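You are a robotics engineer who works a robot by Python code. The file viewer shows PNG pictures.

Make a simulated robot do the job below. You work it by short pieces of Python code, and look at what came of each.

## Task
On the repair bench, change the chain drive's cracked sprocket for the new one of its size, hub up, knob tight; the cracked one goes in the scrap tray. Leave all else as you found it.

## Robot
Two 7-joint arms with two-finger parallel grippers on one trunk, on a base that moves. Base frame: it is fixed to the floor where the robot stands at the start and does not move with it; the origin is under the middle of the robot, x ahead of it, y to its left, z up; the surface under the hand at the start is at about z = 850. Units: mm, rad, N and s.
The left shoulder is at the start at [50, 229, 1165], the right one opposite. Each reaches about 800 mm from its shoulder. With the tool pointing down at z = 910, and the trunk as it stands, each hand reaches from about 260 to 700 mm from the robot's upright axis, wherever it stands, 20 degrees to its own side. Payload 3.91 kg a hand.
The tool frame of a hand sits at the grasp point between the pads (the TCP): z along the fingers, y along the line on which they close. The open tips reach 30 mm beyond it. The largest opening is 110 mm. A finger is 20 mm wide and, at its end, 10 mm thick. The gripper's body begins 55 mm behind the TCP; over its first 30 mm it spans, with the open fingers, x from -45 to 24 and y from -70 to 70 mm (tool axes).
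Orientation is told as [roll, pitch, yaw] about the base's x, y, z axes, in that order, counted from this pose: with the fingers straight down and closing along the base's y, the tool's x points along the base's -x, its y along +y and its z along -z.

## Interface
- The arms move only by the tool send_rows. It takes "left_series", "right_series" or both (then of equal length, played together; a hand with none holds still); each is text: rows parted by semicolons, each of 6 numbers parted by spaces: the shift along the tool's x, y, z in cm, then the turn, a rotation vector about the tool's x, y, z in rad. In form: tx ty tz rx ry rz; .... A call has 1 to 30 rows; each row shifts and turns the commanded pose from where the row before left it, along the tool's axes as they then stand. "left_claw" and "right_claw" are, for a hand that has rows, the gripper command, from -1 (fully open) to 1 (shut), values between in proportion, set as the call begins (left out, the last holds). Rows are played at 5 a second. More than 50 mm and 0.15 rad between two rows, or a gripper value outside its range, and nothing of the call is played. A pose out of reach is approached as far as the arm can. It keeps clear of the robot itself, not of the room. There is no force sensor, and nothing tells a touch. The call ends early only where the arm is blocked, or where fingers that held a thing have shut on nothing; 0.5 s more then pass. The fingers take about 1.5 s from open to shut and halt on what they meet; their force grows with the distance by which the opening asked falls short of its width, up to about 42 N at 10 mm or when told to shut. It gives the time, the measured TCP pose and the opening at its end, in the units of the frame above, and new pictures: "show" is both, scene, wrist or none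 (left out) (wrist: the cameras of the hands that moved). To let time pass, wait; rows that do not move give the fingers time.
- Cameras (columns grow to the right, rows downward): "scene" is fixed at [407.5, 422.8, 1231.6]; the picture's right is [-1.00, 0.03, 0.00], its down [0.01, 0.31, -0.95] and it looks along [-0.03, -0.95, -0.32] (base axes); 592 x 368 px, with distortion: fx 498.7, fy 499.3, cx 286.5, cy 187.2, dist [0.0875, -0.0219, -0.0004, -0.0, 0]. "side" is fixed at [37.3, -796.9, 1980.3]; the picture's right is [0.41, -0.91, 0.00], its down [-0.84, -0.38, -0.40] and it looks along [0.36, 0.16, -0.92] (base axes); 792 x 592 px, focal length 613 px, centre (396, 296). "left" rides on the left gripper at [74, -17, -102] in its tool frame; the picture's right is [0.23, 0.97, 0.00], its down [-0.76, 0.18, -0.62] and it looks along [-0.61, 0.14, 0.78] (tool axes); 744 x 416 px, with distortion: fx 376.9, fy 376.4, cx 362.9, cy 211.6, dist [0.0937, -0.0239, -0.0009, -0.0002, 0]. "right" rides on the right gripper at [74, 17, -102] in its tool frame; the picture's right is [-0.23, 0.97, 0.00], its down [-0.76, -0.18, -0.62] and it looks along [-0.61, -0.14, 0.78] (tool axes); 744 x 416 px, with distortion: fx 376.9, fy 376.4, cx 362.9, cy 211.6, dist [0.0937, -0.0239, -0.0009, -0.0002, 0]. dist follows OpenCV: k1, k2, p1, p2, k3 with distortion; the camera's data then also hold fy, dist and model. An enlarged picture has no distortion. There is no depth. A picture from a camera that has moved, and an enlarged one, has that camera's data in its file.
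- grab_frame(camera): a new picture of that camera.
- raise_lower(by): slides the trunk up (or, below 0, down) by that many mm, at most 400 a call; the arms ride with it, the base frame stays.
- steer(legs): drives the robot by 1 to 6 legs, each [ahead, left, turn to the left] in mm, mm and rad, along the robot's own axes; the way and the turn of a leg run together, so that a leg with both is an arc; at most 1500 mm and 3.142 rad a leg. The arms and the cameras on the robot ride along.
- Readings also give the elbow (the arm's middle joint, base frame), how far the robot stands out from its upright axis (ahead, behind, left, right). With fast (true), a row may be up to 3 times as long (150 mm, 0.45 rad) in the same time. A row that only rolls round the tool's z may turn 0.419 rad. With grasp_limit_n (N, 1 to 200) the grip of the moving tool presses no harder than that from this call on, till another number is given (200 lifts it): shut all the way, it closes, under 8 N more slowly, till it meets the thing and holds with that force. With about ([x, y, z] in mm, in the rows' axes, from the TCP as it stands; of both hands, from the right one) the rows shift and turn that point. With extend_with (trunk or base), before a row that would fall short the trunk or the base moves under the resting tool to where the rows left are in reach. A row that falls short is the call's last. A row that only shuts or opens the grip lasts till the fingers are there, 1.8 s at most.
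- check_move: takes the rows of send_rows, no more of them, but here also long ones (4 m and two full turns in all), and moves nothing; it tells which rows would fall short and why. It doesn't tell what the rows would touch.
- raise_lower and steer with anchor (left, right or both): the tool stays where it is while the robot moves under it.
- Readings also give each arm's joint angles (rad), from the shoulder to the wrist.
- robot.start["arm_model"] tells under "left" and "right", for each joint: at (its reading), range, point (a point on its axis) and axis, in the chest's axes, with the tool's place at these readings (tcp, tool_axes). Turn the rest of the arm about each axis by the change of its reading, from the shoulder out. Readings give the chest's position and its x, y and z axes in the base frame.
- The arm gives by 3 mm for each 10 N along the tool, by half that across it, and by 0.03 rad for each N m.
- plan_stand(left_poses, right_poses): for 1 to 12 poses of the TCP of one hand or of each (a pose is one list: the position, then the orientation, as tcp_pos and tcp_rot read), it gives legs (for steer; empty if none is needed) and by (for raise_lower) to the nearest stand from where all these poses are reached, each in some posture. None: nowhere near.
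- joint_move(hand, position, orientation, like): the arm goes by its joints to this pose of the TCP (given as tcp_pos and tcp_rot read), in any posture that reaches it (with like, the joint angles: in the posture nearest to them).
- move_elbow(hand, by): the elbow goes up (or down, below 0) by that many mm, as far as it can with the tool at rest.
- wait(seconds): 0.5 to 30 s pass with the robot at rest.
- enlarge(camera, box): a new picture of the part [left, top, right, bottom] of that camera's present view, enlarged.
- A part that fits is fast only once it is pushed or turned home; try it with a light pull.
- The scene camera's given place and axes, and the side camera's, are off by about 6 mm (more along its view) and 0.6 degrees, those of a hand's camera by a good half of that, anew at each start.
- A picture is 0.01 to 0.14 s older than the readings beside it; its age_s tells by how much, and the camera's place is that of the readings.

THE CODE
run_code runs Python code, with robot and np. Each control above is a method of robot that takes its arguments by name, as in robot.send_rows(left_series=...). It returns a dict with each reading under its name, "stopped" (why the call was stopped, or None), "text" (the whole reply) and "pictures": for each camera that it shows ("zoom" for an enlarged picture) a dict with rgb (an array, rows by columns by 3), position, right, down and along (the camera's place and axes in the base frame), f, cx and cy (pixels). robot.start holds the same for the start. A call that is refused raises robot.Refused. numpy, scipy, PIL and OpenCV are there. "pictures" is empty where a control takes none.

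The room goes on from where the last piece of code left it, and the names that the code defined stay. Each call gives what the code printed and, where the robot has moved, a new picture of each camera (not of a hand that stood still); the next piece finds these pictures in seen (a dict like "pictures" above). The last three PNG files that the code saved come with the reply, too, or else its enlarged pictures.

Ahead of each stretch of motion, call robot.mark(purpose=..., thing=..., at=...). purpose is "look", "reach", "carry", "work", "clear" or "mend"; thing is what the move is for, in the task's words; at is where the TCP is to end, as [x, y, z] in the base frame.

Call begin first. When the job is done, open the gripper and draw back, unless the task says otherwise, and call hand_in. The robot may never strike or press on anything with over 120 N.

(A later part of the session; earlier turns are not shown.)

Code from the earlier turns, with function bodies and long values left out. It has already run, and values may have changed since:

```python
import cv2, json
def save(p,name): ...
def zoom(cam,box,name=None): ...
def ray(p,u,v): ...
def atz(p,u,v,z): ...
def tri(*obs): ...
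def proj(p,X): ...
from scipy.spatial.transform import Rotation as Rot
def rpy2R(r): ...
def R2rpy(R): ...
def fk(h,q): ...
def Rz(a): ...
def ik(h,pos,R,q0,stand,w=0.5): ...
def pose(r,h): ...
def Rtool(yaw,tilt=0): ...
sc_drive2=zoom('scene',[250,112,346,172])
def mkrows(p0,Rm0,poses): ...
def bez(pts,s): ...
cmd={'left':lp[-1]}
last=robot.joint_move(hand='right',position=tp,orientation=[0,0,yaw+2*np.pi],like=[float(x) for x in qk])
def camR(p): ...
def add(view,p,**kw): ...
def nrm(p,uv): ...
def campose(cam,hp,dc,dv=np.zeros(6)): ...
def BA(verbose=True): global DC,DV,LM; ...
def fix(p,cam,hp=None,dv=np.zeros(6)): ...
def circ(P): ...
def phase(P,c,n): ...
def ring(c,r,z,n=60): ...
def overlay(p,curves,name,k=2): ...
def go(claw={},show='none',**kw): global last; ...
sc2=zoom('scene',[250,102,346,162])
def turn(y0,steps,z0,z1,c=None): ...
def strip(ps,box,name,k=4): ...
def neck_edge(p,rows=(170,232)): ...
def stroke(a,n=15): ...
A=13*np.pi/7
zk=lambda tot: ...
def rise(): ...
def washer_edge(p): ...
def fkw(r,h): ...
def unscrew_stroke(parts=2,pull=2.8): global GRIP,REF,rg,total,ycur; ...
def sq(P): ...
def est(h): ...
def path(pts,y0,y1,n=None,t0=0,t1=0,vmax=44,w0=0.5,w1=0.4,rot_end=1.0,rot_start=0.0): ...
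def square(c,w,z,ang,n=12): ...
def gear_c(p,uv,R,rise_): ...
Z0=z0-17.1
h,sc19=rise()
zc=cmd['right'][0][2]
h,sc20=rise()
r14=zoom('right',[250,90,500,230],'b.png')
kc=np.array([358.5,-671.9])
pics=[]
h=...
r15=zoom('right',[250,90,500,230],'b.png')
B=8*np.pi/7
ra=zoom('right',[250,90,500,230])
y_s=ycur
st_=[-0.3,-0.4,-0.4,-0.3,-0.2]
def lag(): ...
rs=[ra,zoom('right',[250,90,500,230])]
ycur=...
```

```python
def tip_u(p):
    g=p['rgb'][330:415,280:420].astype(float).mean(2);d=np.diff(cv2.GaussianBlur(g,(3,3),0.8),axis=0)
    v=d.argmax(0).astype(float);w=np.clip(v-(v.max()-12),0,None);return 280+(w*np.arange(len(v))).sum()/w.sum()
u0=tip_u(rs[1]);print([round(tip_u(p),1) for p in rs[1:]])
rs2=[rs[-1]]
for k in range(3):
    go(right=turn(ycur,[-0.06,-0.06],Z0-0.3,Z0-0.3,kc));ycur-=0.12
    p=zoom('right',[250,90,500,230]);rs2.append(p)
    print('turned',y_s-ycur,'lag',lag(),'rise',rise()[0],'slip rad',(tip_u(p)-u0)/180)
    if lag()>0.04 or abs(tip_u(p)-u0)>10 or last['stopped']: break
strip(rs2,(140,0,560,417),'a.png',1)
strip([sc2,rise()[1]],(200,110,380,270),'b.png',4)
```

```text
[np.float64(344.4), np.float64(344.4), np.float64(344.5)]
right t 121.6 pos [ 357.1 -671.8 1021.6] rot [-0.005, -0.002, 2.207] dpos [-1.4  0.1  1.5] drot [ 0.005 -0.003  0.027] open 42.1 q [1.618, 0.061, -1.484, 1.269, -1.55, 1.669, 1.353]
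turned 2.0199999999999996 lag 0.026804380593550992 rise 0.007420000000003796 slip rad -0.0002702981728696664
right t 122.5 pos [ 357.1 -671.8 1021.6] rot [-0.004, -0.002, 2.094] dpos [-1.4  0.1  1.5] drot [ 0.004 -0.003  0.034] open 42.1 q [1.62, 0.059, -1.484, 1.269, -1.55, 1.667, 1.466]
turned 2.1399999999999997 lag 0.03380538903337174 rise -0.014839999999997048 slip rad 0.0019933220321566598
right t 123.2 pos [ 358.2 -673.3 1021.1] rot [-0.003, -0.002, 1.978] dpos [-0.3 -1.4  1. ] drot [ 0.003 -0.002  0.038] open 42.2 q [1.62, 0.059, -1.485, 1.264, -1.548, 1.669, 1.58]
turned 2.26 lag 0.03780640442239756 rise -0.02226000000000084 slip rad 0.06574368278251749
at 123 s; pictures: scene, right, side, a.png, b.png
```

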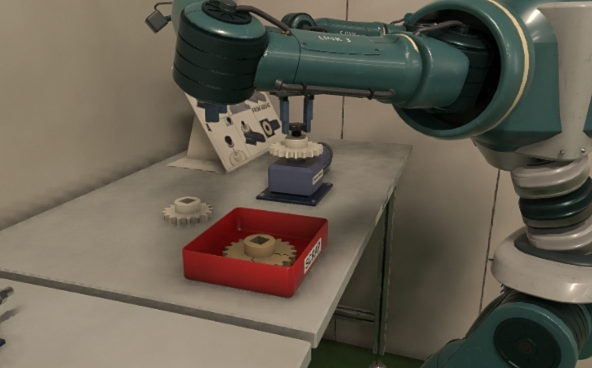

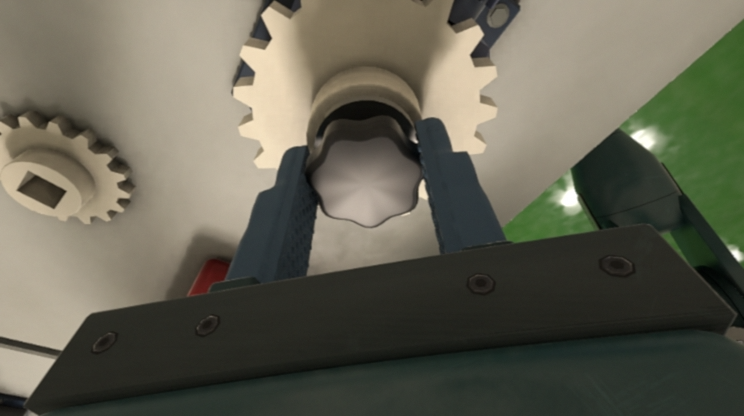

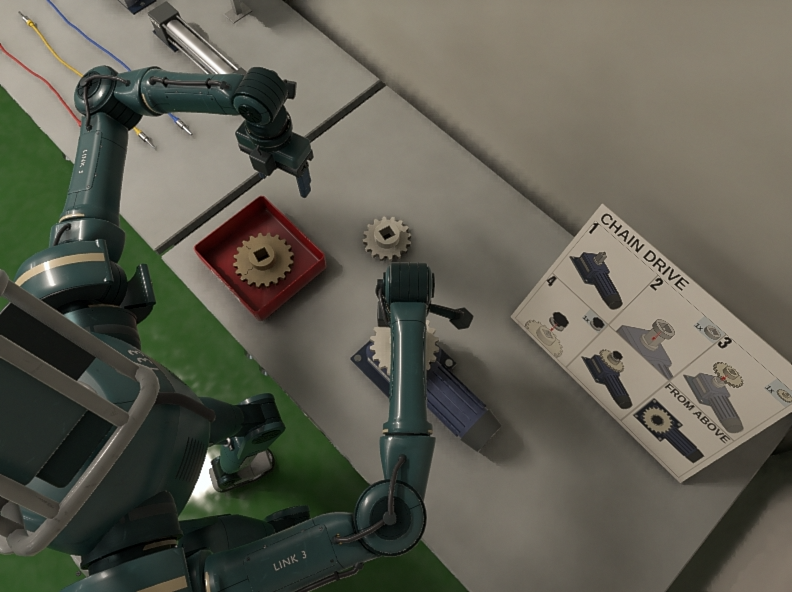

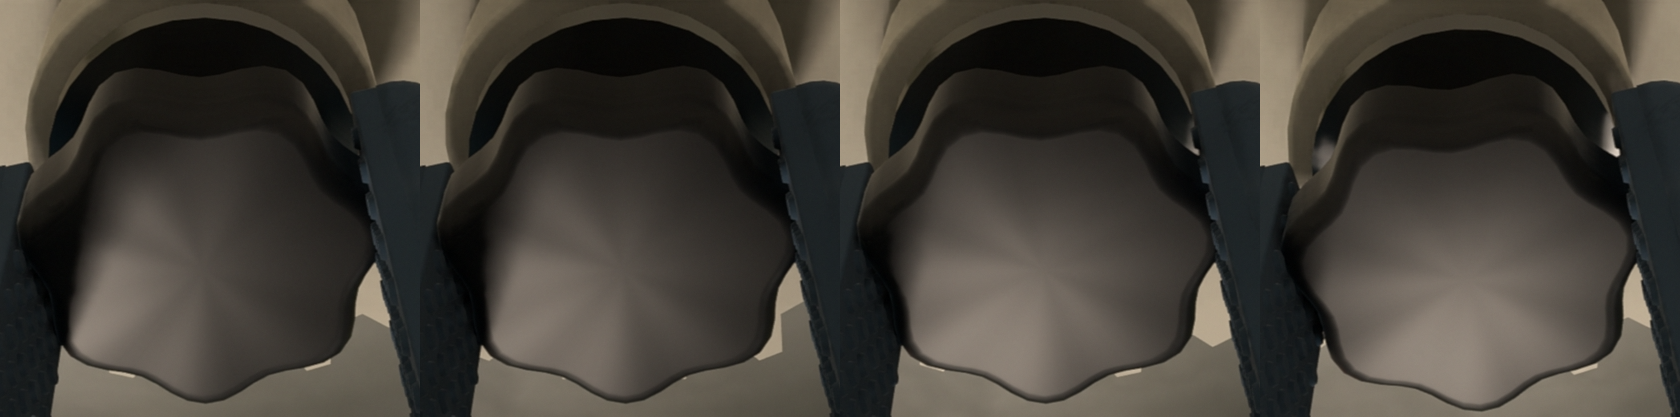

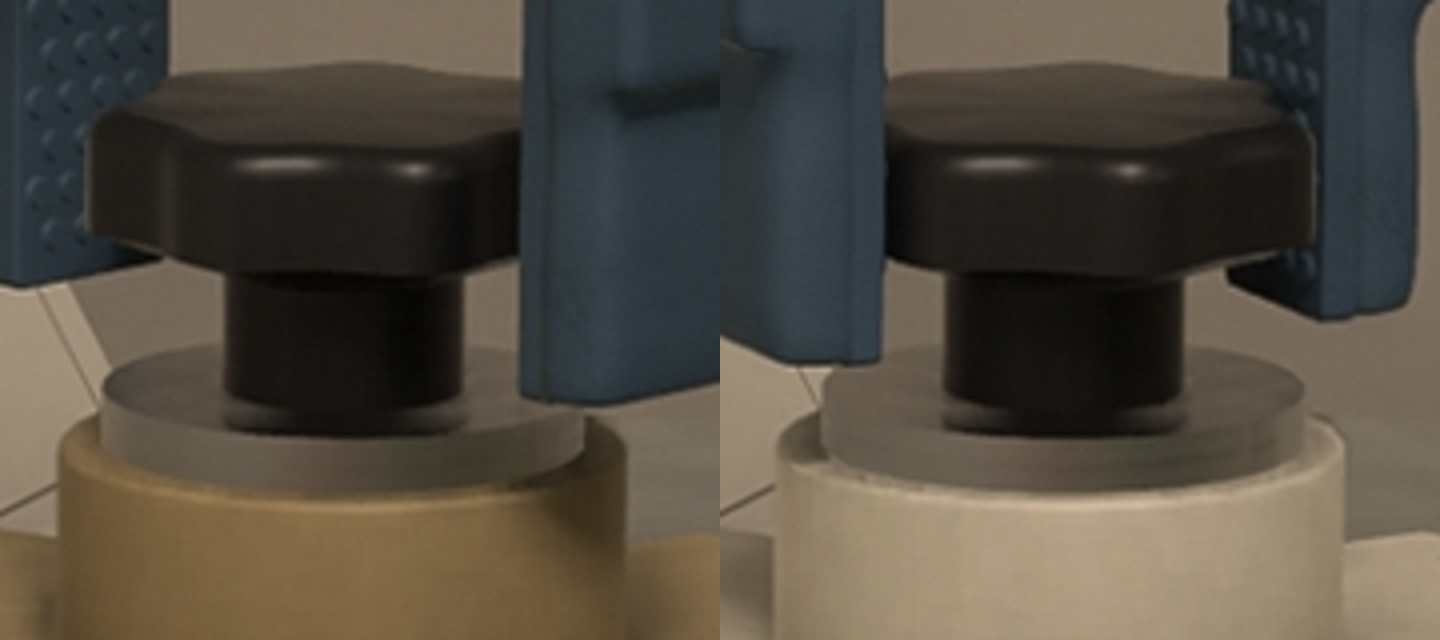

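```python
endp=np.array([225,-860,1110.])
robot.mark(purpose='clear',thing='knob',at=list(map(float,endp)))
go(right=[cmd['right']],claw={'right':75})
assert last['right_opening']>60
ps=[(np.array([*kc,z]),Rtool(ycur)) for z in(1032,1052)]
ps+=path([ps[-1][0],(*kc,1105),(300,-760,1110),endp],ycur,ycur,w0=0.7)
go(right=ps,claw={'right':110})
print(last['text'])
hf,scF=rise();print('rise',hf)
scE=zoom('scene',[250,112,346,172]);strip([sc_drive2,scE],(110,50,470,330),'a.png',2)
p=zoom('side',[180,170,520,460],'b.png')
```

```text
right t 123.9 pos [ 358.9 -672.1 1022.1] rot [-0.002, -0.001, 1.943] dpos [ 0.4 -0.2  2. ] drot [ 0.002 -0.002  0.003] open 75.2 q [1.62, 0.058, -1.485, 1.265, -1.548, 1.667, 1.616]
right t 126.5 pos [ 227.9 -860.2 1111.8] rot [-0.002, -0.001, 1.943] dpos [ 2.9 -0.2  1.8] drot [ 0.002 -0.002  0.003] open 109.9 q [1.777, 0.574, -1.456, 1.367, -1.44, 1.826, 1.227]
clock: 126.5
left_tcp_pos: [501.0, -380.6, 1110.1]
left_tcp_rot: [0.002, 0.001, 3.076]
left_opening: 71.6
left_joint angles: [1.824, 1.29, -1.41, 1.962, 1.796, -1.913, -1.696]
left_elbow: [464.3, -98.8, 1195.1]
right_tcp_pos: [227.9, -860.2, 1111.8]
right_tcp_rot: [-0.002, -0.001, 1.943]
right_opening: 109.9
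right_joint angles: [1.777, 0.574, -1.456, 1.367, -1.44, 1.826, 1.227]
right_elbow: [-62.2, -849.4, 1221.8]
right joints allow a turn about the tool's z of: [1.745, -4.189]
trunk travel left (down, up): [-385.0, 118.0]
robot x, y, heading: [-14.5, -356.4, -0.793]
stands out: [614.0, 295.0, 585.0, 447.0]
chest position: [-12.3, -358.7, 1165.4]
chest axes: [[0.7017, -0.7125, 0.0], [0.7125, 0.7017, -0.0001], [0.0001, 0.0001, 1.0]]
rise -0.02226000000000084
at 126 s; pictures: scene, right, side, a.png, b.png
```

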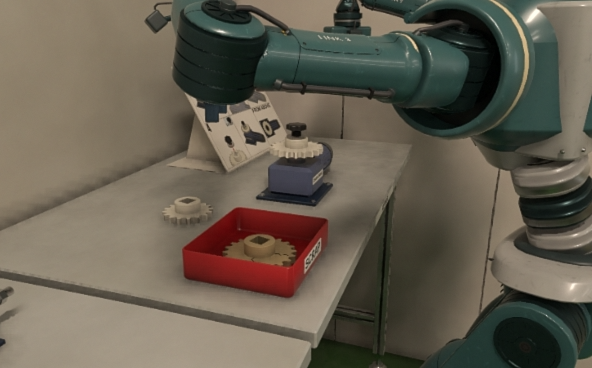

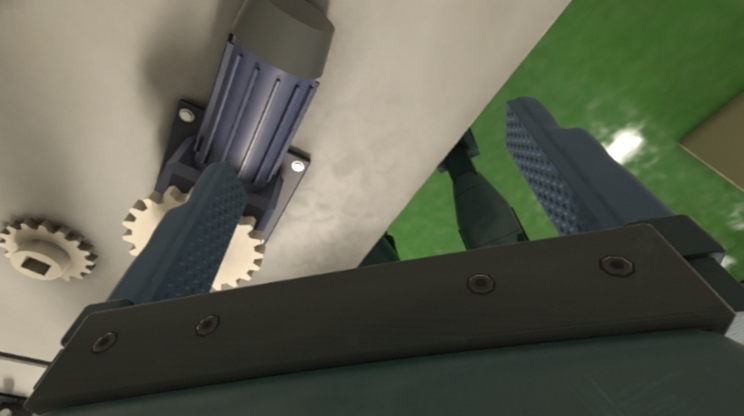

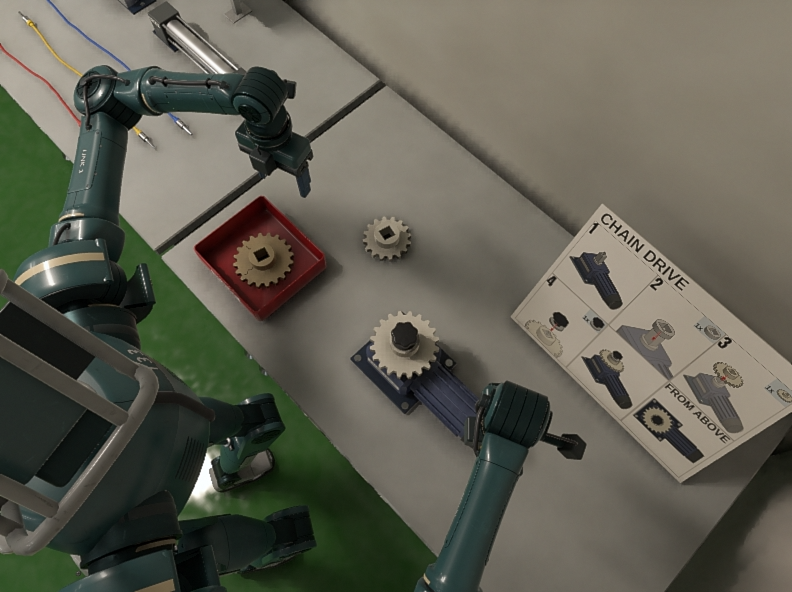

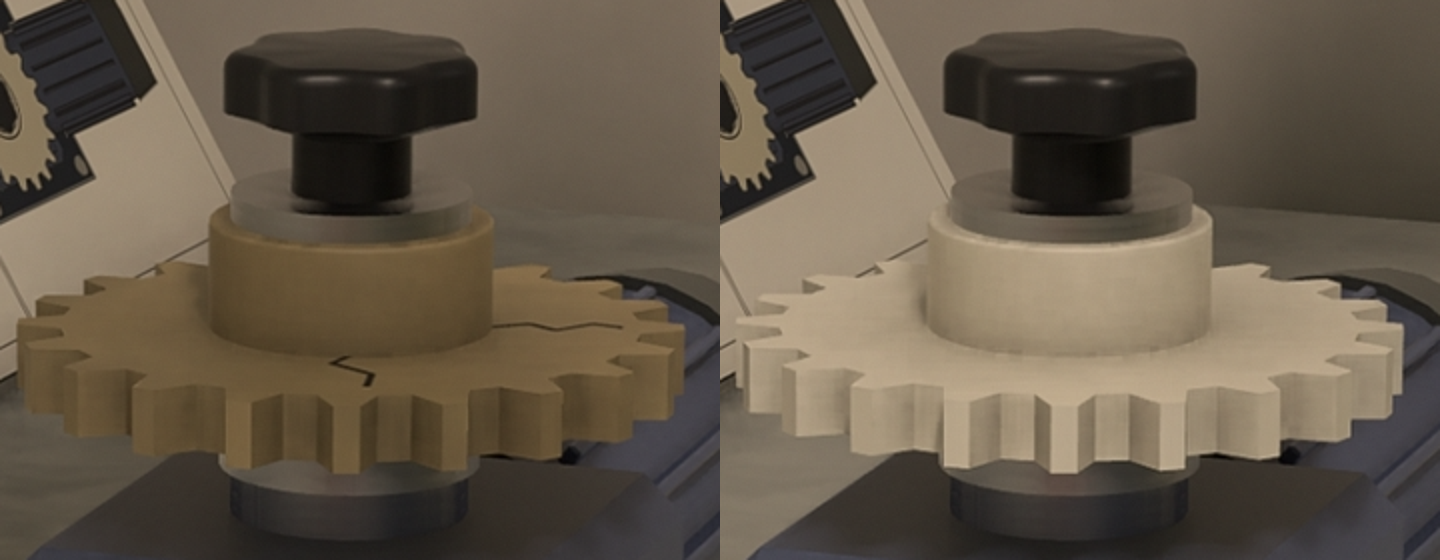

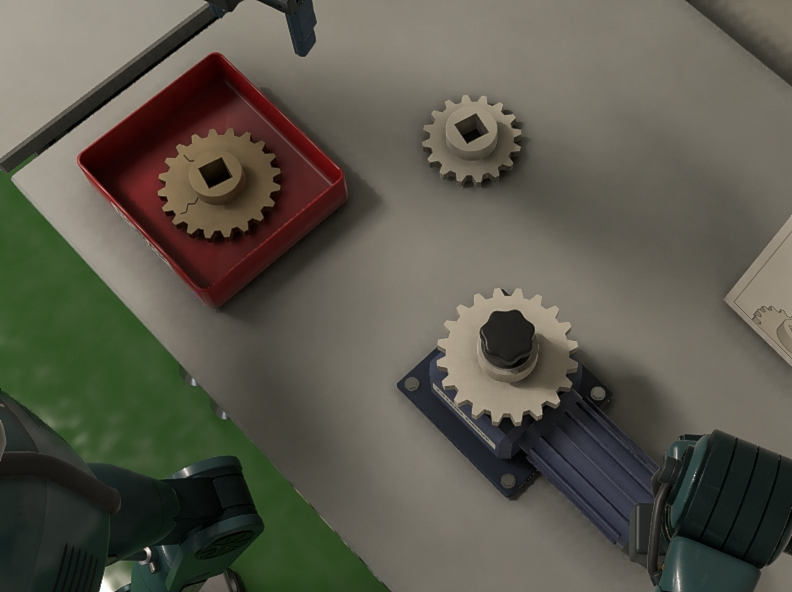

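Request:
hand_in()

```text
Handed in.
```

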